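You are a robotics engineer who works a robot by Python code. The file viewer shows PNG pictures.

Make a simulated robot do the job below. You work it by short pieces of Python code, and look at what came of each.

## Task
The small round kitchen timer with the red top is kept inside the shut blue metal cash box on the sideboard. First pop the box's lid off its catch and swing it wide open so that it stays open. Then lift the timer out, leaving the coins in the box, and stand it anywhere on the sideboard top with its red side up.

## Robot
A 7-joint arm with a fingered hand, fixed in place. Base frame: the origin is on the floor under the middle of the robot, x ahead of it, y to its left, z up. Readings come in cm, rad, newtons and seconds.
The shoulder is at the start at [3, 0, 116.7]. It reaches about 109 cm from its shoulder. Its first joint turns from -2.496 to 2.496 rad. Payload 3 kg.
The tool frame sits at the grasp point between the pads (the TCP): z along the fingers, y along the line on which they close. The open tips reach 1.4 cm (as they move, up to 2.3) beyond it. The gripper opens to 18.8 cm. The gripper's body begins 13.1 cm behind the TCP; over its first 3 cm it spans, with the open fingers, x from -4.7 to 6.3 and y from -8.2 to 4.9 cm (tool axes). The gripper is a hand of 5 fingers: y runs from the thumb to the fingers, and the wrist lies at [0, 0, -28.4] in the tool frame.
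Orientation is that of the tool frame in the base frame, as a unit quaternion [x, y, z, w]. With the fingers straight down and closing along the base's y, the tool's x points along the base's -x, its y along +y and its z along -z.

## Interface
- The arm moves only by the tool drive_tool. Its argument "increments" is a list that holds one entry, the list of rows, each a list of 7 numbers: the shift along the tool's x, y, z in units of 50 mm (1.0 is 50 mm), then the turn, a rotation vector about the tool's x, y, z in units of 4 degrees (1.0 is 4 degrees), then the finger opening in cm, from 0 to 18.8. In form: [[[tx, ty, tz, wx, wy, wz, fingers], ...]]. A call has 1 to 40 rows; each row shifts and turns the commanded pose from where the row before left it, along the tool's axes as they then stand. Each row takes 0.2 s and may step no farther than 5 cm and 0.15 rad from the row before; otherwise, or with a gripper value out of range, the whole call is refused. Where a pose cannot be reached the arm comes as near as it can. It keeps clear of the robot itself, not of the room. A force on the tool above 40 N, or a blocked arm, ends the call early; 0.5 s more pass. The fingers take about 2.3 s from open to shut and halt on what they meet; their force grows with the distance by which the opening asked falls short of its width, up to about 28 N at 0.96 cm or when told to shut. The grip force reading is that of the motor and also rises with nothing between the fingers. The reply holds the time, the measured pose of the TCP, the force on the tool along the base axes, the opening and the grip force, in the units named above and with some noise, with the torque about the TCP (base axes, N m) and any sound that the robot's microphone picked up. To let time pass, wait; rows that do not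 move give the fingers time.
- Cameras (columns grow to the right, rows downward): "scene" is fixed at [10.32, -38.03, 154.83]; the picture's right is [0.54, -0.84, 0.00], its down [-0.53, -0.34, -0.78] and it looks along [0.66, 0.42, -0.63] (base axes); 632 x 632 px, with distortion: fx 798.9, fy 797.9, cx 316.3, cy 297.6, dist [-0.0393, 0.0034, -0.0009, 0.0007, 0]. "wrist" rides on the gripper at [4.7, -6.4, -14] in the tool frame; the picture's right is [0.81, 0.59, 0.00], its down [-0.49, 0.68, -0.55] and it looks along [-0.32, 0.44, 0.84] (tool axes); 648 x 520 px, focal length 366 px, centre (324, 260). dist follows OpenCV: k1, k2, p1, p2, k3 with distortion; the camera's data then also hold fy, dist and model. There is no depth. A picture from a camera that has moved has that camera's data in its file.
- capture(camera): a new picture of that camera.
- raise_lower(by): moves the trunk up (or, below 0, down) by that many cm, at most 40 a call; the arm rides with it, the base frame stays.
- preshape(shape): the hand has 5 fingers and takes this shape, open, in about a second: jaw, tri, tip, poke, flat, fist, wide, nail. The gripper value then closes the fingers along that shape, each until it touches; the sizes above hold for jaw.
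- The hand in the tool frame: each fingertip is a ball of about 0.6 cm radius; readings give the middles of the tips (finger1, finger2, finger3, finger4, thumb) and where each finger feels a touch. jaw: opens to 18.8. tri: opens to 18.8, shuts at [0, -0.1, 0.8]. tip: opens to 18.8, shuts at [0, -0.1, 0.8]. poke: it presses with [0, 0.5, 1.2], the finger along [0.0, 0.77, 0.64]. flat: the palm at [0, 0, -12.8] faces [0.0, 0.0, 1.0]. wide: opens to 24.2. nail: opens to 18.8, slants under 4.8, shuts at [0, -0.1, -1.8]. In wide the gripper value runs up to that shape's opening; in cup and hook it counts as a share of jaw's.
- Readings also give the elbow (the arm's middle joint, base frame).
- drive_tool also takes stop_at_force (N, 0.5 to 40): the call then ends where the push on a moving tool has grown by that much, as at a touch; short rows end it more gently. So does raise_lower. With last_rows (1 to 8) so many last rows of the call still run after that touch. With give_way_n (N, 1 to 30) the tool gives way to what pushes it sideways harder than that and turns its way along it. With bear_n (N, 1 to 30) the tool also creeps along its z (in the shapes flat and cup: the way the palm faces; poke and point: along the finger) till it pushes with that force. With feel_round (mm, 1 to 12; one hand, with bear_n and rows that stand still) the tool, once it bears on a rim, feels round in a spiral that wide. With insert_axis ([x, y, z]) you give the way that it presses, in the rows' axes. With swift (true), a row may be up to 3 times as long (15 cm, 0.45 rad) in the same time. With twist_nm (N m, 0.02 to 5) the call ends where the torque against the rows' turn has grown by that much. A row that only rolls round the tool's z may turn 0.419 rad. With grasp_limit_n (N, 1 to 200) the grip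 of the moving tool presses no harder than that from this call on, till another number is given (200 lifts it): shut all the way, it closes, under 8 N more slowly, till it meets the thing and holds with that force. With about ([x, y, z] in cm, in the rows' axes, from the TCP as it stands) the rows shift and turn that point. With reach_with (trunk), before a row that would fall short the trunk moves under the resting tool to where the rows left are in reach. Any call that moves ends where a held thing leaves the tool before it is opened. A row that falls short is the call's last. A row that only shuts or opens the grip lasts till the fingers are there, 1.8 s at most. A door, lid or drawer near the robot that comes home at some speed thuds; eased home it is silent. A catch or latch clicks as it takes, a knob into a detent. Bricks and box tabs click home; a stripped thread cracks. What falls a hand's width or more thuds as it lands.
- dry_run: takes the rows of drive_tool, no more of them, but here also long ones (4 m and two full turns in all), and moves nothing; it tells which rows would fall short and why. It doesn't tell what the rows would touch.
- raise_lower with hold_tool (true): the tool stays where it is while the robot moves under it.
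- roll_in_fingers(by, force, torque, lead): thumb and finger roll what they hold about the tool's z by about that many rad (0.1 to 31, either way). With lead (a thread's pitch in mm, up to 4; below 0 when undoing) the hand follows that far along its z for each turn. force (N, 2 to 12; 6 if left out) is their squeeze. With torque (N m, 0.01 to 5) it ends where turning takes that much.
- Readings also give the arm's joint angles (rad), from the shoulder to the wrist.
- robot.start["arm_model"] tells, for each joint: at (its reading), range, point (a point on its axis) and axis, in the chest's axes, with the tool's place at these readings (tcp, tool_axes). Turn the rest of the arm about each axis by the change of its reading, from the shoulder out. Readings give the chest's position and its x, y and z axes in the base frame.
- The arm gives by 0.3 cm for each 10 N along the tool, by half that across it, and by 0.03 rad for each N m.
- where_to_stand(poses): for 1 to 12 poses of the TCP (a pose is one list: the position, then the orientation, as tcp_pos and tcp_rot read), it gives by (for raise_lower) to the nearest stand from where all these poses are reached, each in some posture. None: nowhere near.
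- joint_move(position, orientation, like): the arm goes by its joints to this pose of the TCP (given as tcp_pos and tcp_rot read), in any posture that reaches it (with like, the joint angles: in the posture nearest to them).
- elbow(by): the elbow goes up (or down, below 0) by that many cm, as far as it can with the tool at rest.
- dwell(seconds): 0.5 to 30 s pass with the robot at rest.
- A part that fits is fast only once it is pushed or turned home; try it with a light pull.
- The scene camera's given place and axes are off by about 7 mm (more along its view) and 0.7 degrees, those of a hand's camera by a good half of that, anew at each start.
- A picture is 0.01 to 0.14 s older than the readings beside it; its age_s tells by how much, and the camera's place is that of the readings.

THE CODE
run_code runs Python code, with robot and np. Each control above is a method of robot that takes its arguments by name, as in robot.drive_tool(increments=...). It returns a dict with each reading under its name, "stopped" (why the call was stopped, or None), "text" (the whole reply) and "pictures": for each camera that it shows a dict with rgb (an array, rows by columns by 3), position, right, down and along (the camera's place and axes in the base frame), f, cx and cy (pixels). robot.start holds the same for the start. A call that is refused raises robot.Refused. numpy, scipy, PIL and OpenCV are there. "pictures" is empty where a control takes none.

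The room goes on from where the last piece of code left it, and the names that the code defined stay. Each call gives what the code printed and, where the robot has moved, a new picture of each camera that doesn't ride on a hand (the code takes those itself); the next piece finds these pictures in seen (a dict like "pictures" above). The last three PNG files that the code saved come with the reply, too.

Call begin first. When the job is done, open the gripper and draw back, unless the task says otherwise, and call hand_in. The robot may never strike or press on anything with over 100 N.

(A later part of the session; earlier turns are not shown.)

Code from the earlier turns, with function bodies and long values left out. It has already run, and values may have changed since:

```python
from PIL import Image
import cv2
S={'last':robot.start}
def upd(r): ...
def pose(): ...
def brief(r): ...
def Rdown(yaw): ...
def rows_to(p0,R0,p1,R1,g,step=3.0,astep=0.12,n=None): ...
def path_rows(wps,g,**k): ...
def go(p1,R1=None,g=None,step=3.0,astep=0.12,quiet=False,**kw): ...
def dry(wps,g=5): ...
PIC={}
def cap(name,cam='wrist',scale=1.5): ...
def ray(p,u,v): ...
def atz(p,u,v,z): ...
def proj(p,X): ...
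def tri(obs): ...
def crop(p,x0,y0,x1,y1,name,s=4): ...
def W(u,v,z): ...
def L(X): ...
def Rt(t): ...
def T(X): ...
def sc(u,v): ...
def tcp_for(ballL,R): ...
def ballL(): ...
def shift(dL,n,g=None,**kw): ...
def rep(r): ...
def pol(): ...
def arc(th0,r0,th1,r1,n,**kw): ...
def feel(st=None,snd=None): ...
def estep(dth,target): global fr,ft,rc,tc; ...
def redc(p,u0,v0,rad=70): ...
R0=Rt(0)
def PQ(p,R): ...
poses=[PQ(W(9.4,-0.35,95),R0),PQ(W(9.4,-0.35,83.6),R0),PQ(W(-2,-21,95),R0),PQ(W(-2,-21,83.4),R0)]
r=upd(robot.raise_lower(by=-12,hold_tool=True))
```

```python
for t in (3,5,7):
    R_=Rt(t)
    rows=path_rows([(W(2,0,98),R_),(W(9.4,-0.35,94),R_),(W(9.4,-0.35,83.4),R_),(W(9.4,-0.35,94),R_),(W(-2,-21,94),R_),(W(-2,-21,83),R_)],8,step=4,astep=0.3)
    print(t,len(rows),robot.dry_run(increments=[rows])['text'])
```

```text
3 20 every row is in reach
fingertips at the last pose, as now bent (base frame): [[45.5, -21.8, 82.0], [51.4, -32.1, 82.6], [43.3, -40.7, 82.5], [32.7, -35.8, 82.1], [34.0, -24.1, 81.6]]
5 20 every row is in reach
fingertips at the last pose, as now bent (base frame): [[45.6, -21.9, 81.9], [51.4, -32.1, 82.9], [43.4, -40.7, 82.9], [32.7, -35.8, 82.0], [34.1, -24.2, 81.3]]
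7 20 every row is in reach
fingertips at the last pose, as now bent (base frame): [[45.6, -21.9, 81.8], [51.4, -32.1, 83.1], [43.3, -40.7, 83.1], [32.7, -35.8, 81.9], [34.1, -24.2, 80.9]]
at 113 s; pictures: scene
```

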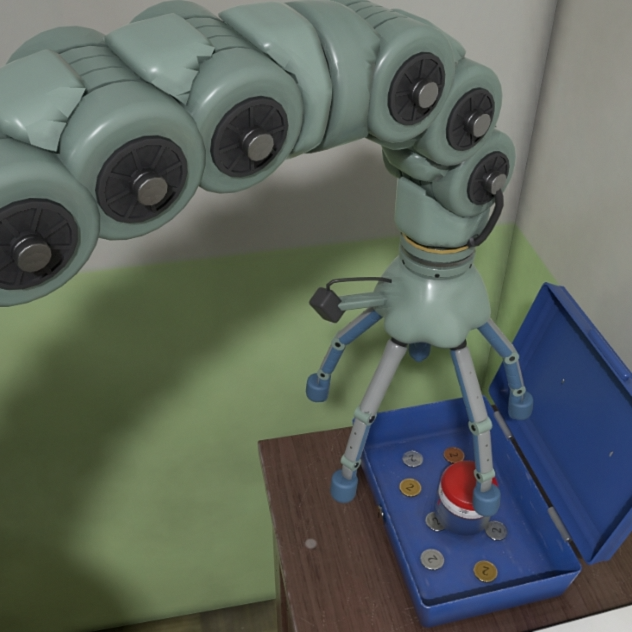

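```python
Rg=Rt(3)
go(W(2,0,98),Rg,g=8.4)
upd(robot.dwell(seconds=1))
go(W(9.4,-0.35,94),Rg,g=8.4,step=2)
go(W(9.4,-0.35,89),Rg,g=8.4,step=1,stop_at_force=4)
r=upd(robot.dwell(seconds=0.6));p,R=pose();print([L(p+R.apply(t)) for t in r['fingertips']],r['fingertips'])
cap('b3')
```

```text
{'stopped': None, 'clock': 114.5, 'tcp_pos': [58.55, -18.27, 98.04], 'tcp_rot': [0.915, 0.402, 0.01, 0.021], 'wrist_force': [0.4, 0.6, -0.7], 'torque': [0.01, 0.0, 0.0], 'opening': 11.68, 'grip_force': 0.0, 'joint angles': [0.094, 0.323, 0.152, 0.192, -0.192, 0.447, 0.429]}
{"joints allow a turn about the tool's z of": [2.793, -3.316]}
{'stopped': None, 'clock': 117.0, 'tcp_pos': [63.75, -23.4, 93.92], 'tcp_rot': [0.916, 0.4, 0.009, 0.022], 'wrist_force': [-0.1, -0.1, -0.5], 'torque': [-0.01, -0.01, -0.01], 'opening': 8.31, 'grip_force': 0.0, 'joint angles': [0.138, 0.487, 0.147, -0.028, -0.049, 0.581, 0.307]}
{"joints allow a turn about the tool's z of": [2.618, -3.491]}
{'stopped': None, 'clock': 119.4, 'tcp_pos': [63.76, -23.34, 88.98], 'tcp_rot': [0.914, 0.404, 0.009, 0.028], 'wrist_force': [1.6, 0.8, -0.8], 'torque': [-0.01, 0.0, 0.02], 'opening': 8.31, 'grip_force': 0.0, 'joint angles': [0.112, 0.482, 0.162, 0.028, -0.061, 0.508, 0.305]}
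{"joints allow a turn about the tool's z of": [2.618, -3.491]}
[array([ 7.947,  4.377, 88.094]), array([13.287,  2.617, 88.476]), array([13.305, -3.043, 88.517]), array([ 7.92 , -4.703, 88.148]), array([ 4.653, -0.269, 88.033])] [[4.6, -1.5, 0.83], [2.83, 3.85, 0.76], [-2.83, 3.86, 0.76], [-4.48, -1.54, 0.84], [-0.04, -4.8, 0.74]]
at 120 s; pictures: scene, b3.png
```

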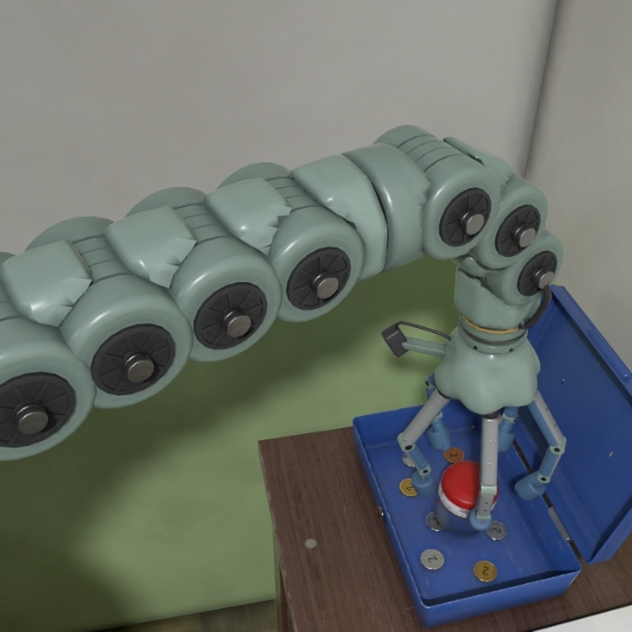

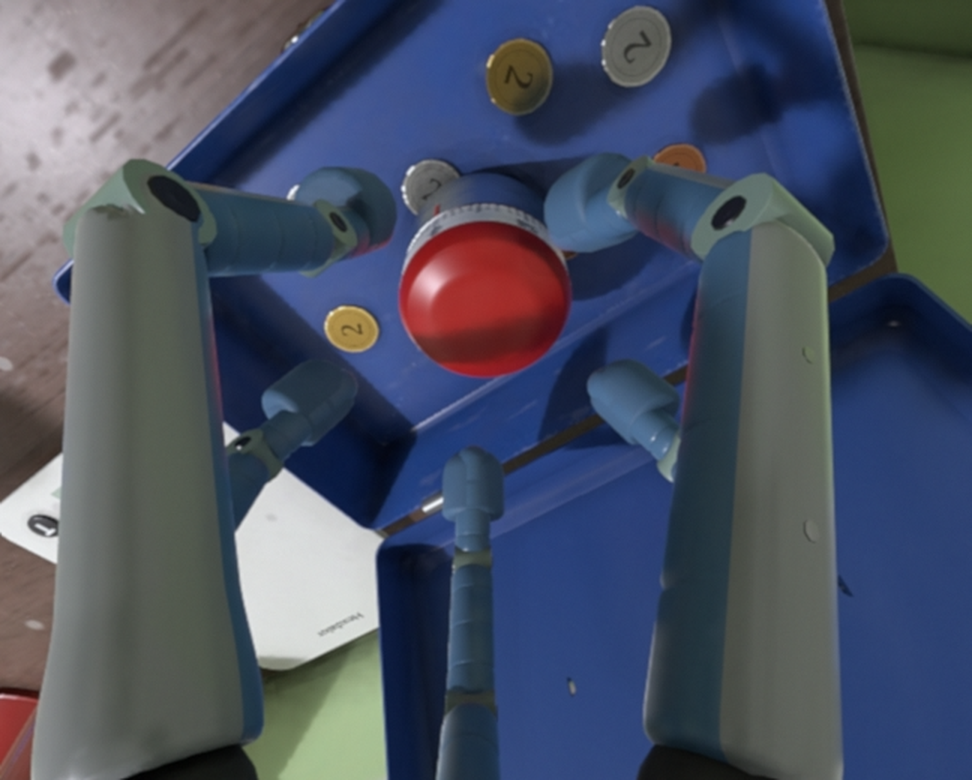

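```python
b3=PIC['b3'];p,R=pose()
e=redc(b3,324,205);print(e)
print(L(atz(b3,e[0][0]+.5,e[0][1]+.5,85.7)))
im=cv2.resize(b3['rgb'],None,fx=3,fy=3,interpolation=cv2.INTER_CUBIC).copy()
for t in S['last']['fingertips']:
    X=p+R.apply(t);q=proj(b3,X)*3;rr=0.6*366/((X-b3['position'])@b3['along'])*3
    cv2.circle(im,(int(q[0]),int(q[1])),int(rr),(255,255,0),1)
for z in (85.4,80.2):
    pts=np.array([proj(b3,W(9.4+3.05*np.cos(a),-0.35+3.05*np.sin(a),z))*3 for a in np.linspace(0,6.28,50)]).astype(np.int32)
    cv2.polylines(im,[pts],True,(0,255,0),1)
Image.fromarray(im[250:1100,450:1450]).save('c.png')
```

```text
((322.80462646484375, 198.5301513671875), (102.8765640258789, 111.90470886230469), 87.72968292236328)
[ 9.045 -0.073 85.7  ]
at 120 s; pictures: c.png
```

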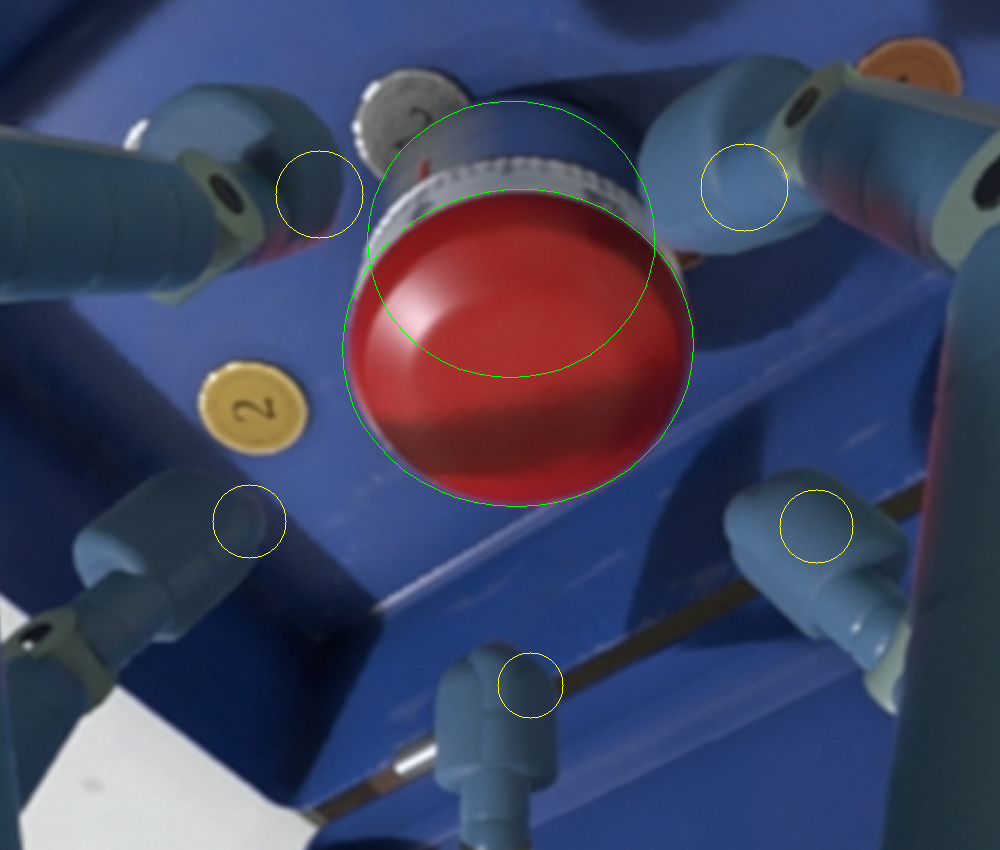

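```python
go(W(9.55,0.25,89),Rg,g=7.9,step=0.3)
go(W(9.55,0.25,86.3),Rg,g=7.9,step=0.3,stop_at_force=3)
r=upd(robot.dwell(seconds=0.6));rep(r);print(r['fingertips'])
cap('b4');s=cap('s','scene');crop(s,380,380,600,600,'c',4)
```

```text
{'stopped': None, 'clock': 121.2, 'tcp_pos': [64.25, -22.95, 88.96], 'tcp_rot': [0.914, 0.404, 0.013, 0.023], 'wrist_force': [-0.2, 0.0, 0.2], 'torque': [-0.04, 0.0, -0.01], 'opening': 7.94, 'grip_force': 0.0, 'joint angles': [0.12, 0.497, 0.157, 0.005, -0.035, 0.525, 0.305]}
{"joints allow a turn about the tool's z of": [2.618, -3.491]}
{'stopped': None, 'clock': 123.5, 'tcp_pos': [64.29, -23.3, 86.21], 'tcp_rot': [0.915, 0.404, 0.013, 0.021], 'wrist_force': [-0.5, -0.2, -0.1], 'torque': [-0.03, 0.01, 0.0], 'opening': 7.94, 'grip_force': 0.1, 'joint angles': [0.126, 0.515, 0.157, 0.005, -0.017, 0.51, 0.3]}
{"joints allow a turn about the tool's z of": [2.618, -3.491]}
t 124.1 tcp [ 9.678  0.049 86.2  ] ball [ 5.057  0.081 85.303] F [ 0.087  0.35  -0.5  ] op 7.94 0.0 stop None {'mean force': [-0.08, 0.06, 0.17]}
[[4.32, -1.48, 0.89], [2.69, 3.68, 0.74], [-2.72, 3.7, 0.75], [-4.36, -1.43, 0.8], [0.03, -4.66, 0.67]]
at 124 s; pictures: scene, b4.png, s.png, c.png
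```

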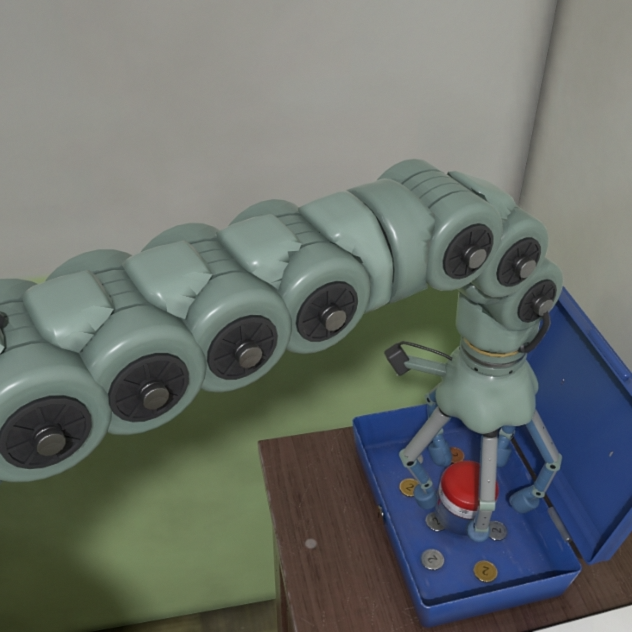

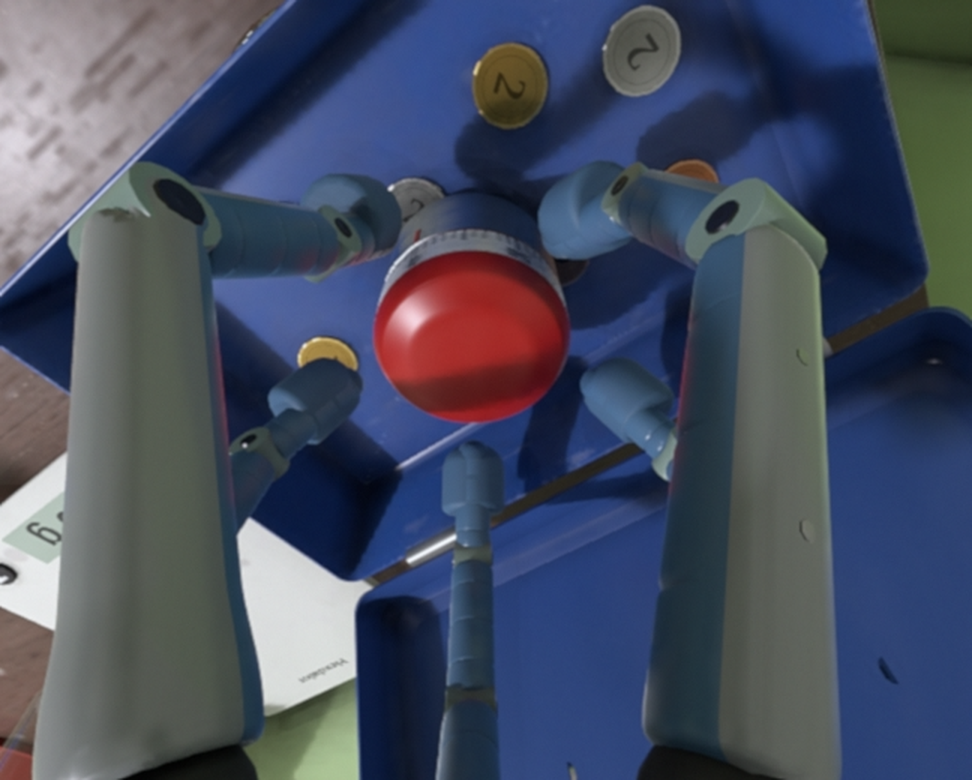

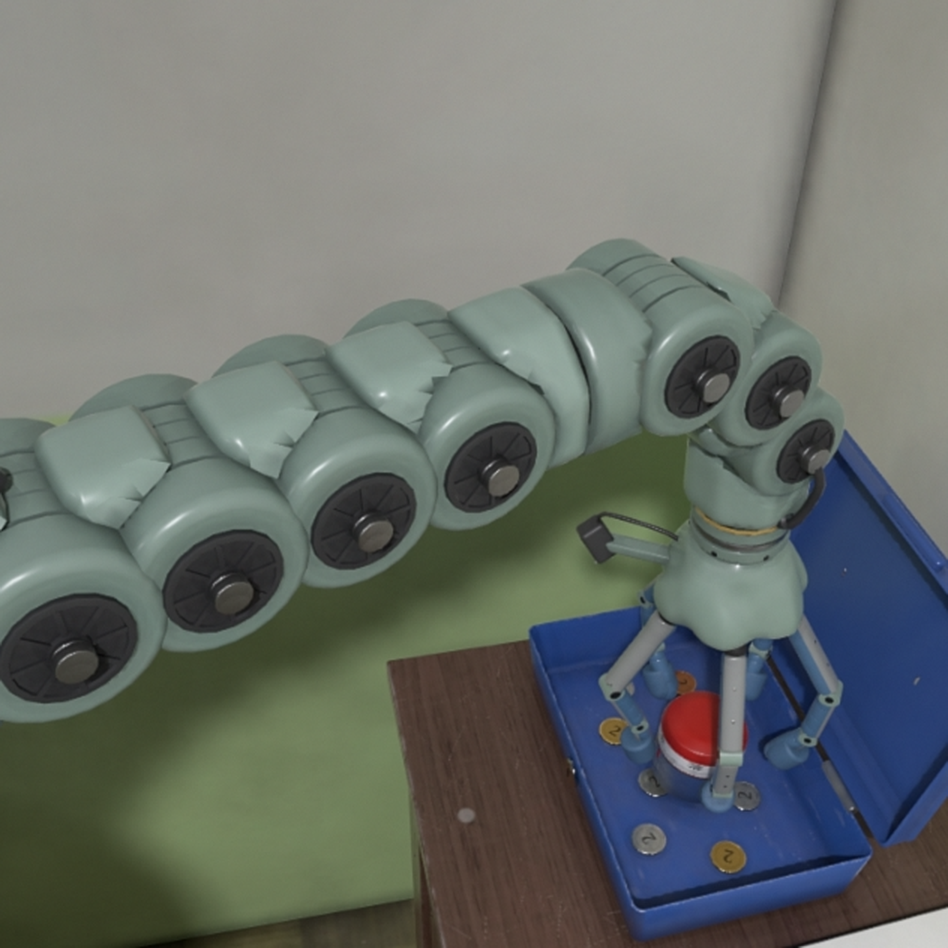

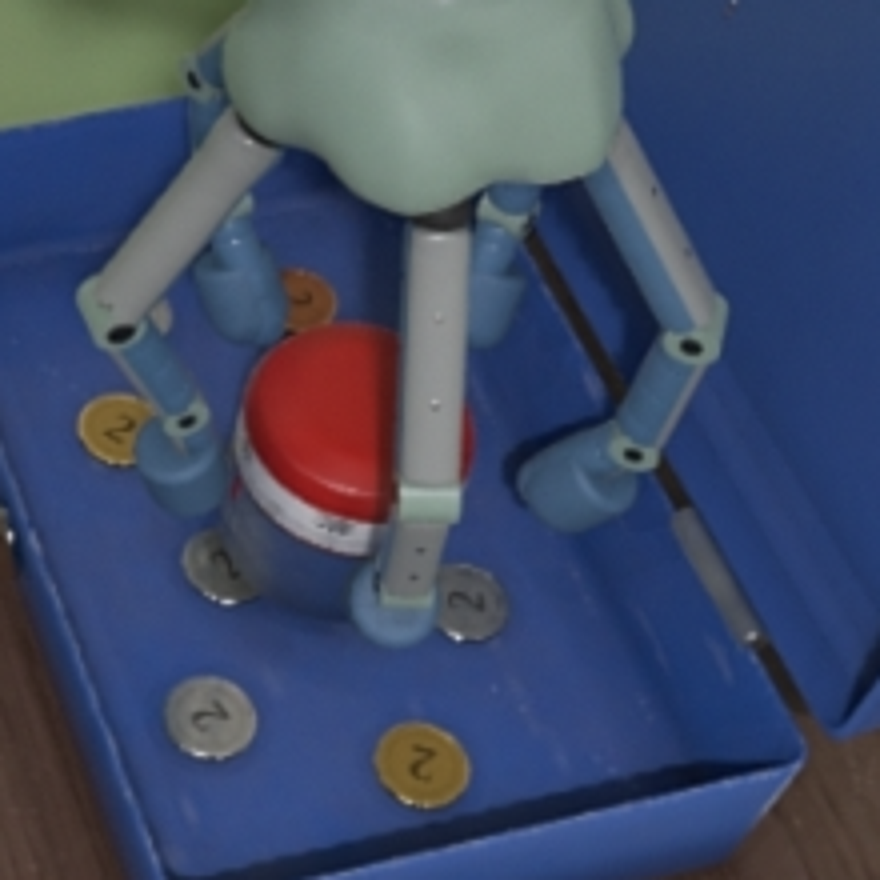

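```python
shift((-0.25,0.05,0),2)
r=shift((0,0,-2.6),13,stop_at_force=3)
r=upd(robot.dwell(seconds=0.6));rep(r)
cap('b5')
if r.get('touch') is None:
    S['g']=0
    r=upd(robot.drive_tool(increments=[[[0,0,0,0,0,0,0]]*5],grasp_limit_n=10));rep(r);print(r['fingertips'])
    r=upd(robot.dwell(seconds=0.6));rep(r)
    cap('b6')
```

```text
t 124.7 tcp [ 9.511  0.262 86.25 ] ball [ 4.889  0.288 85.357] F [ 0.048 -0.498 -0.5  ] op 7.94 0.1 stop None {}
t 127.8 tcp [ 9.525  0.112 83.71 ] ball [ 4.903  0.139 82.817] F [-0.202  0.222  0.8  ] op 7.94 0.1 stop None {}
t 128.4 tcp [ 9.54   0.126 83.72 ] ball [ 4.919  0.166 82.823] F [ 0.719  0.25  -0.6  ] op 7.94 0.0 stop None {'mean force': [-0.08, -0.09, 0.09]}
t 130.2 tcp [ 9.547  0.119 83.7  ] ball [ 6.1    0.167 82.951] F [-0.141  0.006  0.5  ] op 5.73 9.6 stop None {'mean force': [-0.06, 0.06, 0.0], 'touch': [[3.05, -0.9, 0.71], [1.8, 2.52, 0.74], [-1.83, 2.45, 0.65], [-2.84, -1.07, 0.73], [0.02, -3.1, 0.85]]}
[[3.42, -1.12, 0.68], [1.93, 2.78, 0.72], [-1.97, 2.68, 0.73], [-3.18, -1.03, 0.64], [0.04, -3.48, 0.58]]
t 130.9 tcp [ 9.547  0.119 83.7  ] ball [ 6.1    0.167 82.951] F [ 0.417 -0.161 -1.   ] op 5.78 10.5 stop None {'mean force': [-0.14, 0.12, -0.2], 'touch': [[3.0, -1.08, 0.68], [1.79, 2.57, 0.67], [-1.76, 2.38, 0.74], [-2.82, -0.99, 0.68], [0.02, -3.09, 0.79]]}
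at 131 s; pictures: scene, b5.png, b6.png
```

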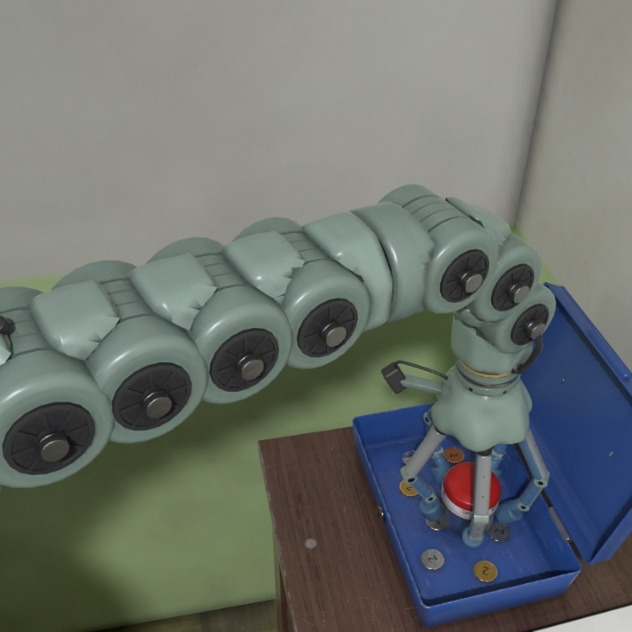

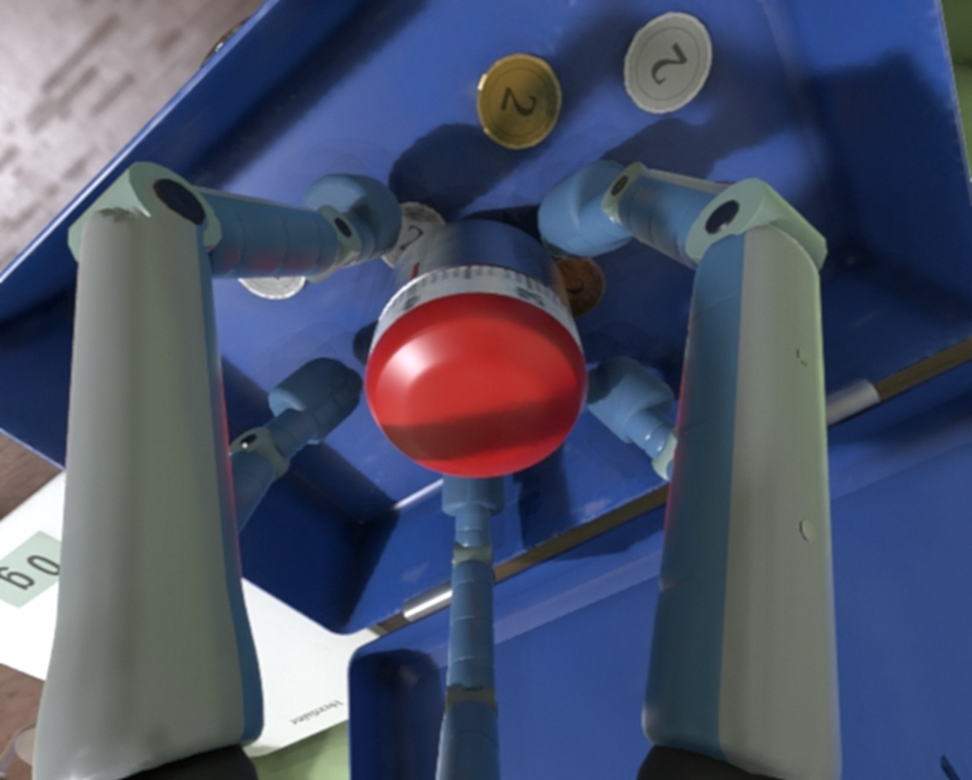

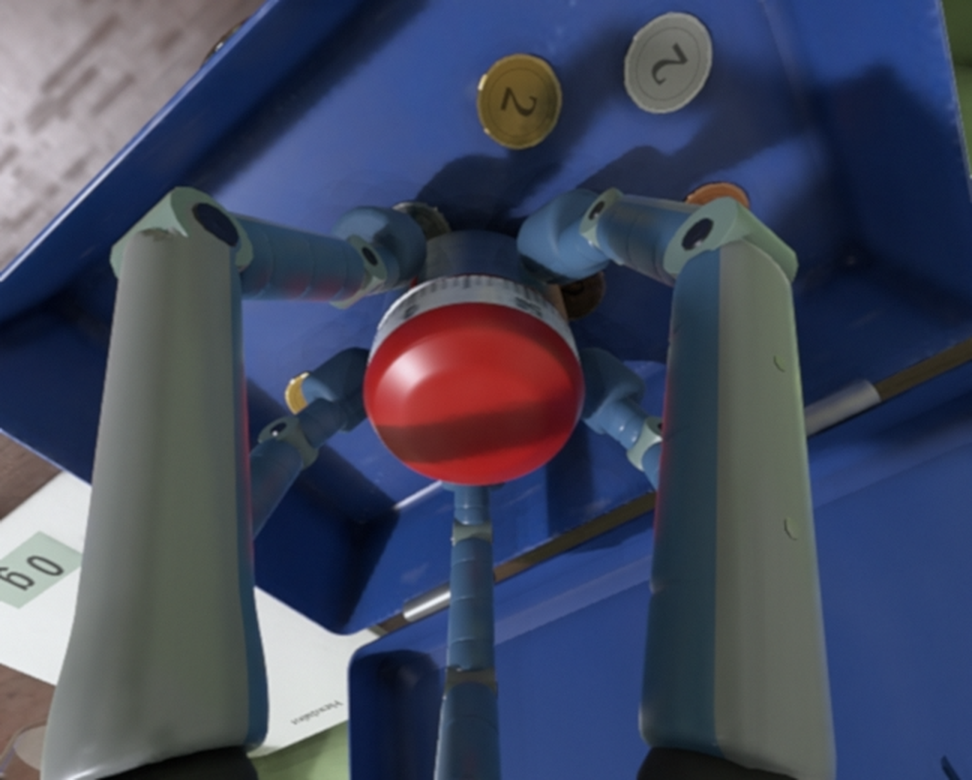

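```python
shift((0,0,2),8);rep(upd(robot.dwell(seconds=0.6)))
shift((0,0,8),12);rep(upd(robot.dwell(seconds=0.6)))
cap('b7')
```

```text
t 132.8 tcp [ 9.295  0.173 85.77 ] ball [ 5.847  0.214 85.021] F [ 0.032  0.706 -1.7  ] op 5.78 10.4 stop None {'touch': [[3.07, -1.08, 0.72], [1.82, 2.54, 0.74], [-1.78, 2.43, 0.65], [-2.76, -0.96, 0.68], [0.05, -3.13, 0.74]]}
t 133.4 tcp [ 9.511  0.113 85.62 ] ball [ 6.064  0.155 84.871] F [-0.042  0.639 -2.6  ] op 5.79 10.4 stop None {'mean force': [-0.06, -0.34, -1.81], 'touch': [[3.0, -0.98, 0.64], [1.77, 2.43, 0.73], [-1.82, 2.45, 0.71], [-2.79, -1.02, 0.68], [-0.07, -3.06, 0.83]]}
t 136.3 tcp [ 9.451  0.031 93.86 ] ball [ 6.005  0.066 93.103] F [ 0.774 -0.106 -0.1  ] op 5.78 10.1 stop None {'touch': [[2.92, -0.96, 0.72], [1.73, 2.49, 0.71], [-1.8, 2.4, 0.74], [-2.82, -1.06, 0.7], [0.0, -3.13, 0.73]]}
t 136.9 tcp [ 9.443  0.01  93.84 ] ball [ 5.997  0.046 93.083] F [-0.315 -0.694 -1.6  ] op 5.78 9.9 stop None {'mean force': [0.14, 0.18, -1.81], 'touch': [[3.02, -1.04, 0.67], [1.78, 2.46, 0.7], [-1.78, 2.44, 0.68], [-2.8, -1.0, 0.73], [0.0, -3.11, 0.8]]}
at 137 s; pictures: scene, b7.png
```

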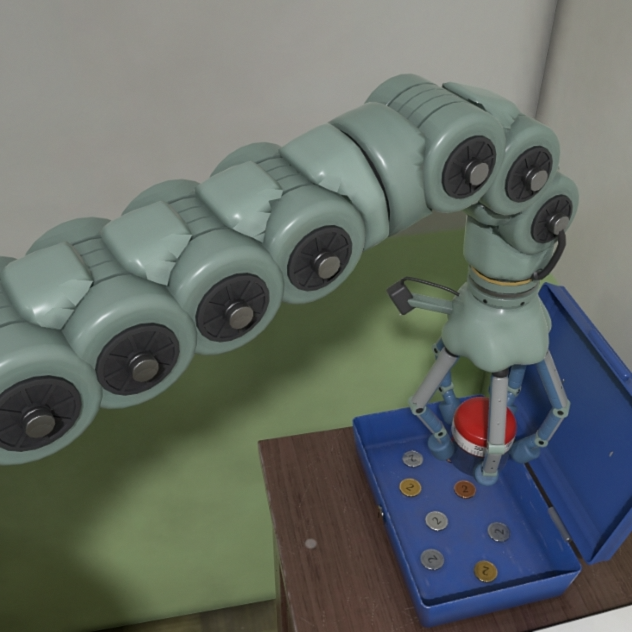

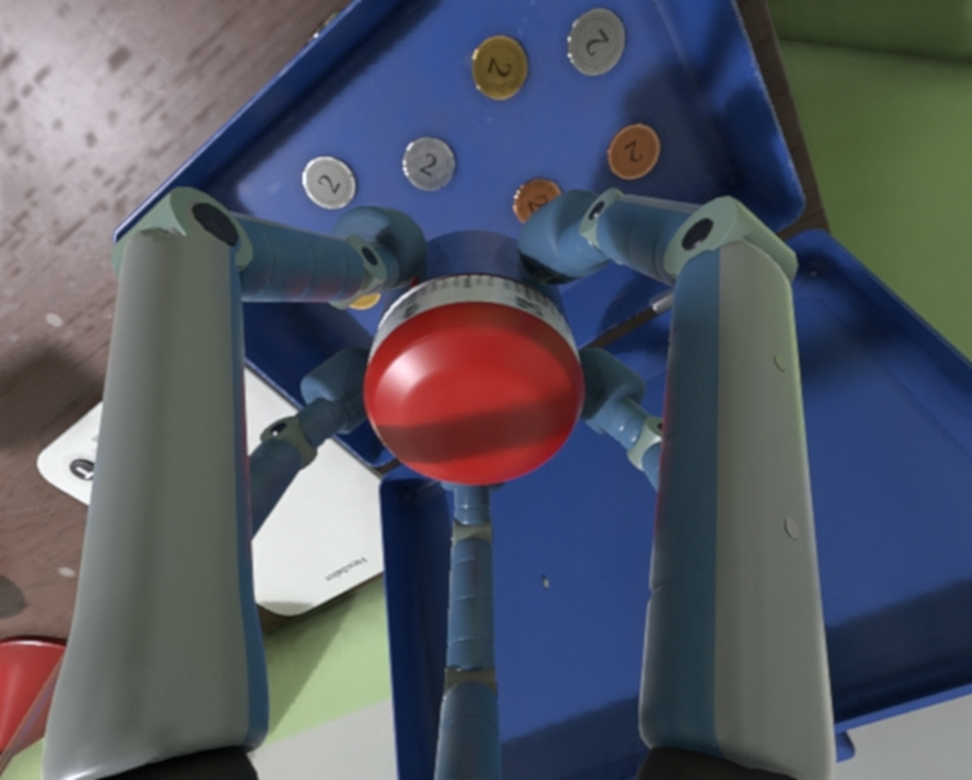

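```python
go(W(0,-5,94),Rg,g=0,step=1.5,quiet=True)
r=go(W(-2.5,-21,94),Rg,g=0,step=1.5,quiet=True);rep(r);print(r['joint angles'],r['elbow'])
cap('b8')
```

```text
t 141.7 tcp [ -2.676 -20.887  93.91 ] ball [ -6.172 -20.869  92.971] F [-0.909  0.254 -1.3  ] op 5.73 10.0 stop None {'touch': [[3.09, -1.0, 0.63], [1.8, 2.5, 0.75], [-1.82, 2.37, 0.7], [-2.82, -0.99, 0.7], [0.07, -3.05, 0.76]]}
[0.414, 0.218, 0.276, 0.379, -0.548, 0.305, 0.3] [26.05, -22.56, 139.06]
at 142 s; pictures: scene, b8.png
```

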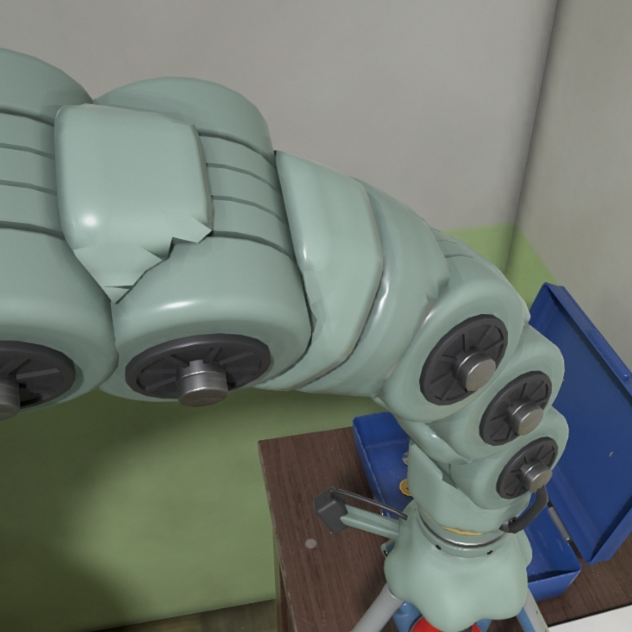

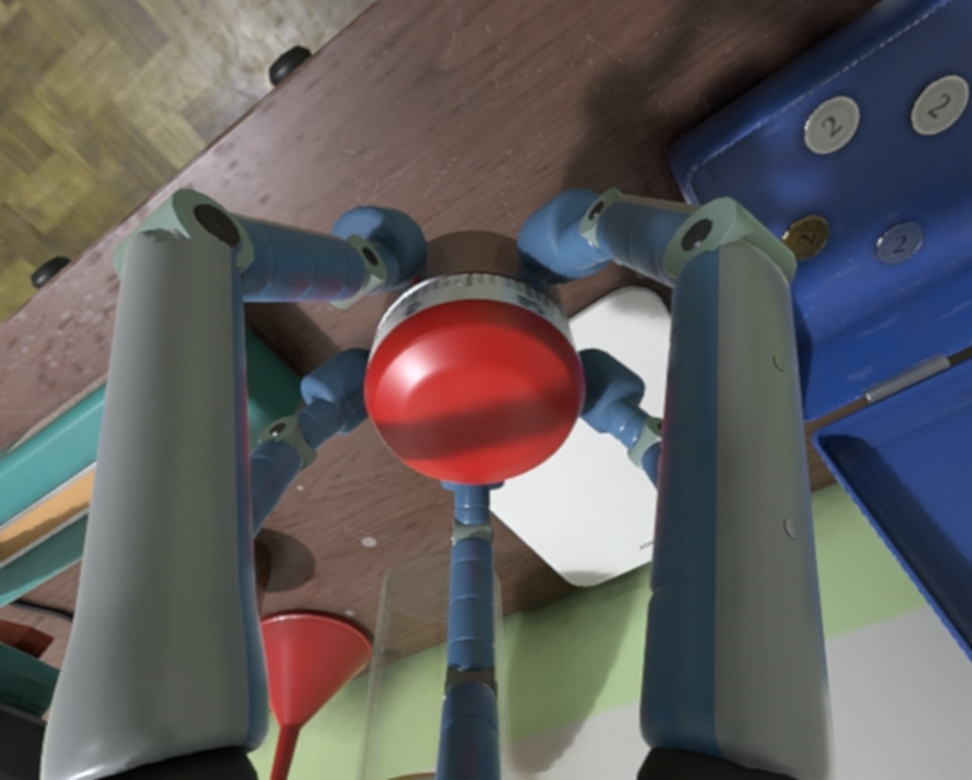

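```python
r=shift((0,0,-9.3),20,stop_at_force=4)
rep(upd(robot.dwell(seconds=0.6)))
if not r['stopped']:
    r=shift((0,0,-2.2),36,stop_at_force=2.5)
    rep(upd(robot.dwell(seconds=0.8)))
cap('b9')
```

```text
t 146.2 tcp [ -2.612 -20.897  84.78 ] ball [ -6.111 -20.873  83.85 ] F [ 0.812  0.742 -1.4  ] op 5.69 10.5 stop None {'touch': [[3.09, -1.03, 0.7], [1.8, 2.51, 0.74], [-1.82, 2.42, 0.69], [-2.83, -0.92, 0.75], [0.02, -3.14, 0.77]]}
t 146.8 tcp [ -2.612 -20.897  84.79 ] ball [ -6.111 -20.873  83.86 ] F [-0.523 -0.613 -2.3  ] op 5.69 10.7 stop None {'mean force': [-0.36, 0.12, -1.42], 'touch': [[3.02, -0.97, 0.68], [1.83, 2.52, 0.77], [-1.77, 2.45, 0.7], [-2.84, -1.08, 0.74], [-0.01, -3.21, 0.82]]}
t 153.2 tcp [ -2.39  -20.978  83.18 ] ball [ -5.885 -20.962  82.237] F [0.443 0.405 0.5  ] op 5.74 9.5 stop stopped in row 30: the force on the tool changed by as much as was asked; the commanded pose now lies on the row's line, as far along as the tool got {'touch': [[2.95, -0.98, 0.71], [1.78, 2.48, 0.7], [-1.81, 2.35, 0.72], [-2.84, -1.06, 0.62], [-0.08, -3.01, 0.78]], 'stopped in row 30': "the force on the tool changed by as much as was asked; the commanded pose now lies on the row's line, as far along as the tool got"}
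t 154.0 tcp [ -2.46  -20.975  83.07 ] ball [ -5.956 -20.958  82.127] F [-0.241 -0.626  0.3  ] op 5.74 10.2 stop None {'mean force': [0.19, -0.23, 0.01], 'touch': [[3.0, -1.01, 0.67], [1.81, 2.53, 0.64], [-1.77, 2.38, 0.65], [-2.82, -1.0, 0.69], [-0.07, -3.12, 0.81]]}
at 154 s; pictures: scene, b9.png
```

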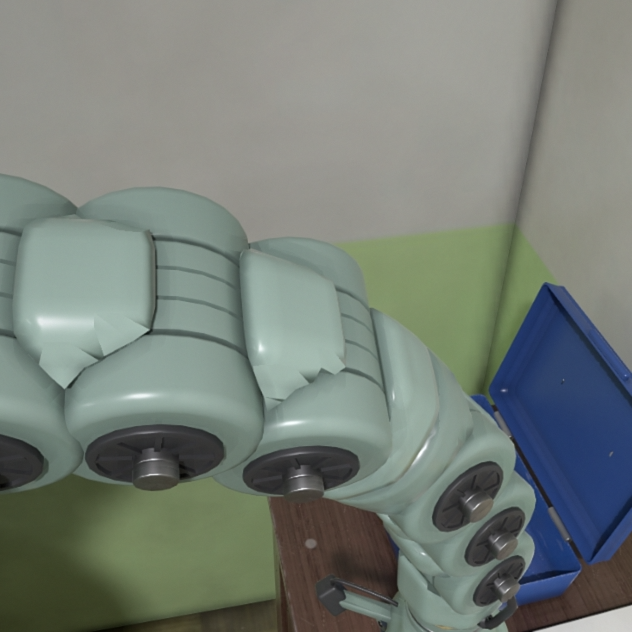

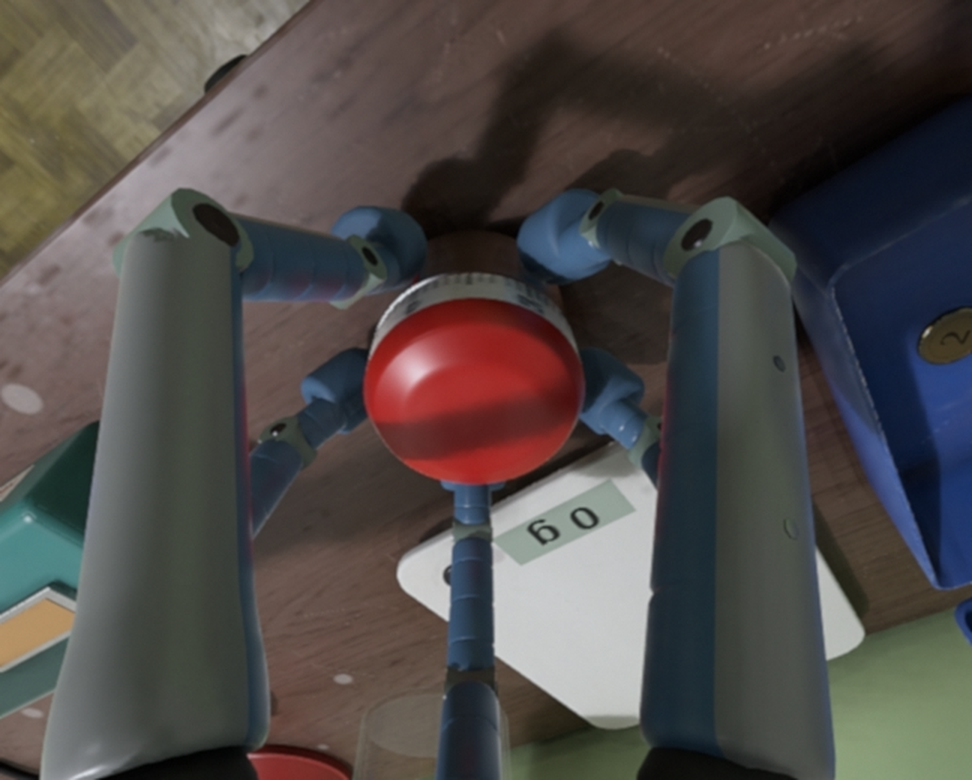

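```python
S['g']=8.2
r=upd(robot.drive_tool(increments=[[[0,0,0,0,0,0,g] for g in (5.8,6.2,6.8,7.5,8.2,8.2,8.2)]]));rep(r)
r=upd(robot.dwell(seconds=0.6));rep(r)
if r.get('touch') is None:
    shift((0,0,6),12,stop_at_force=4)
    shift((0,0,9),6)
    cap('b10')
    dry([(W(-12,-10,104),Rdown(-100))],g=18.8)
```

```text
t 156.4 tcp [ -2.467 -20.967  83.08 ] ball [ -7.081 -20.97   82.085] F [ 0.202 -0.222  0.4  ] op 8.16 0.1 stop None {'mean force': [0.14, -0.07, 0.16]}
t 157.0 tcp [ -2.481 -20.967  83.07 ] ball [ -7.098 -20.962  82.087] F [-0.848  0.038 -0.3  ] op 8.16 0.1 stop None {'mean force': [0.25, 0.46, -0.35]}
t 159.8 tcp [ -2.552 -20.963  89.08 ] ball [ -7.168 -20.959  88.097] F [ 0.504  0.189 -0.2  ] op 8.16 0.1 stop None {}
t 161.4 tcp [ -2.337 -20.917  98.37 ] ball [ -6.952 -20.913  97.379] F [-0.539  0.591  0.3  ] op 8.16 0.0 stop None {}
every row is in reach
fingertips at the last pose, as now bent (base frame): [[40.8, -11.3, 103.0], [45.7, -13.9, 102.9], [44.8, -19.3, 102.9], [39.3, -20.2, 102.9], [36.9, -15.2, 102.9]]
at 161 s; pictures: scene, b10.png
```

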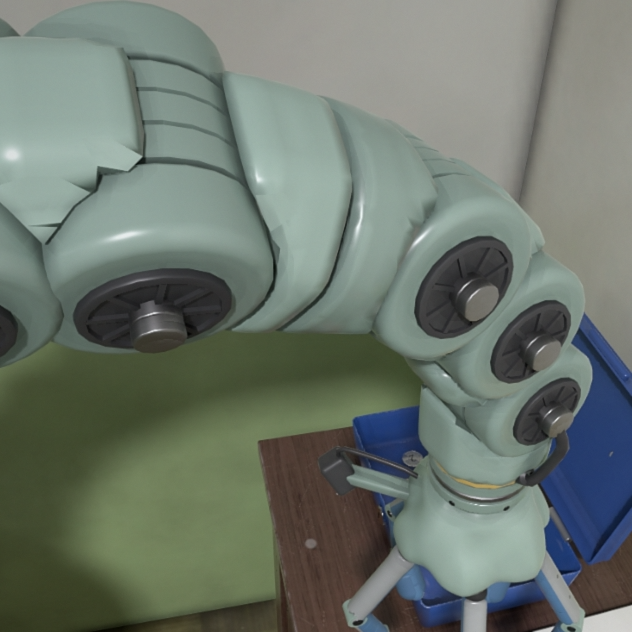

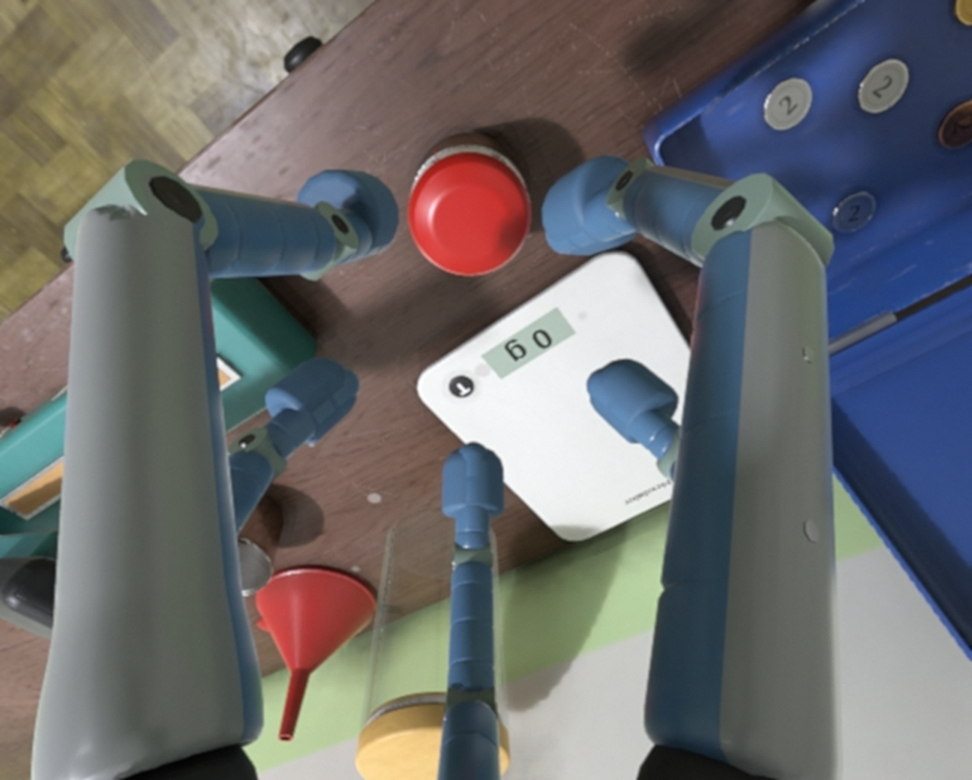

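```python
go(W(-12,-10,106),Rdown(-100),g=18.8,step=2)
upd(robot.dwell(seconds=1.5))
cap('b11')
dry([([46,0,112],Rdown(-100))],g=18.8)
```

```text
{'stopped': None, 'clock': 163.8, 'tcp_pos': [41.52, -15.78, 105.76], 'tcp_rot': [0.767, 0.642, 0.0, 0.002], 'wrist_force': [0.2, 0.2, -0.5], 'torque': [0.01, 0.0, 0.01], 'opening': 18.71, 'grip_force': 0.1, 'joint angles': [0.161, 0.11, 0.23, 0.398, -0.466, 0.408, 0.024]}
{"joints allow a turn about the tool's z of": [3.491, -3.142]}
every row is in reach
fingertips at the last pose, as now bent (base frame): [[44.5, 9.7, 111.3], [54.9, 4.2, 111.3], [52.9, -7.4, 111.2], [41.2, -9.0, 111.2], [36.0, 1.5, 111.3]]
at 165 s; pictures: scene, b11.png
```

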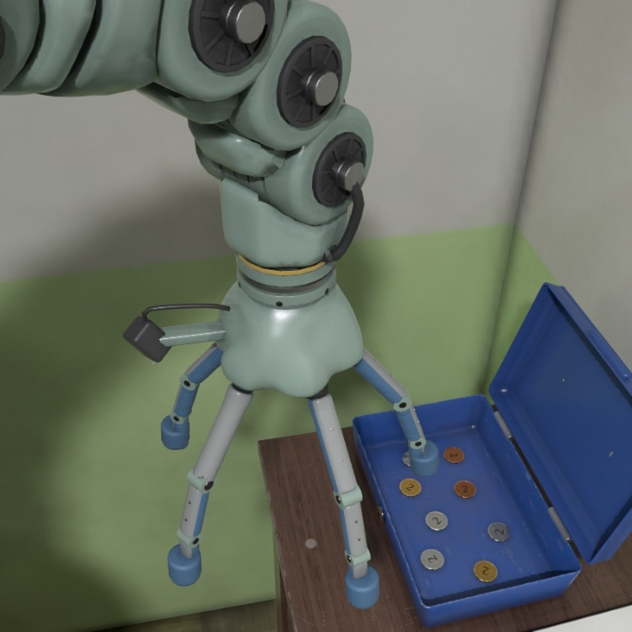

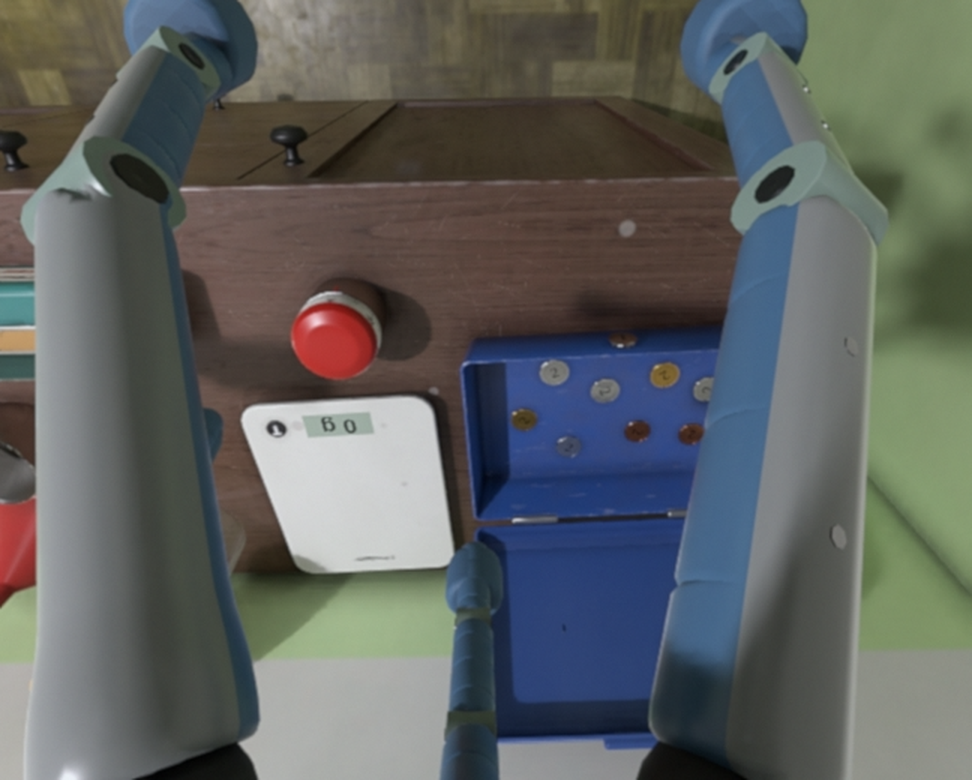

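Request:
hand_in()

```text
Handed in.
```

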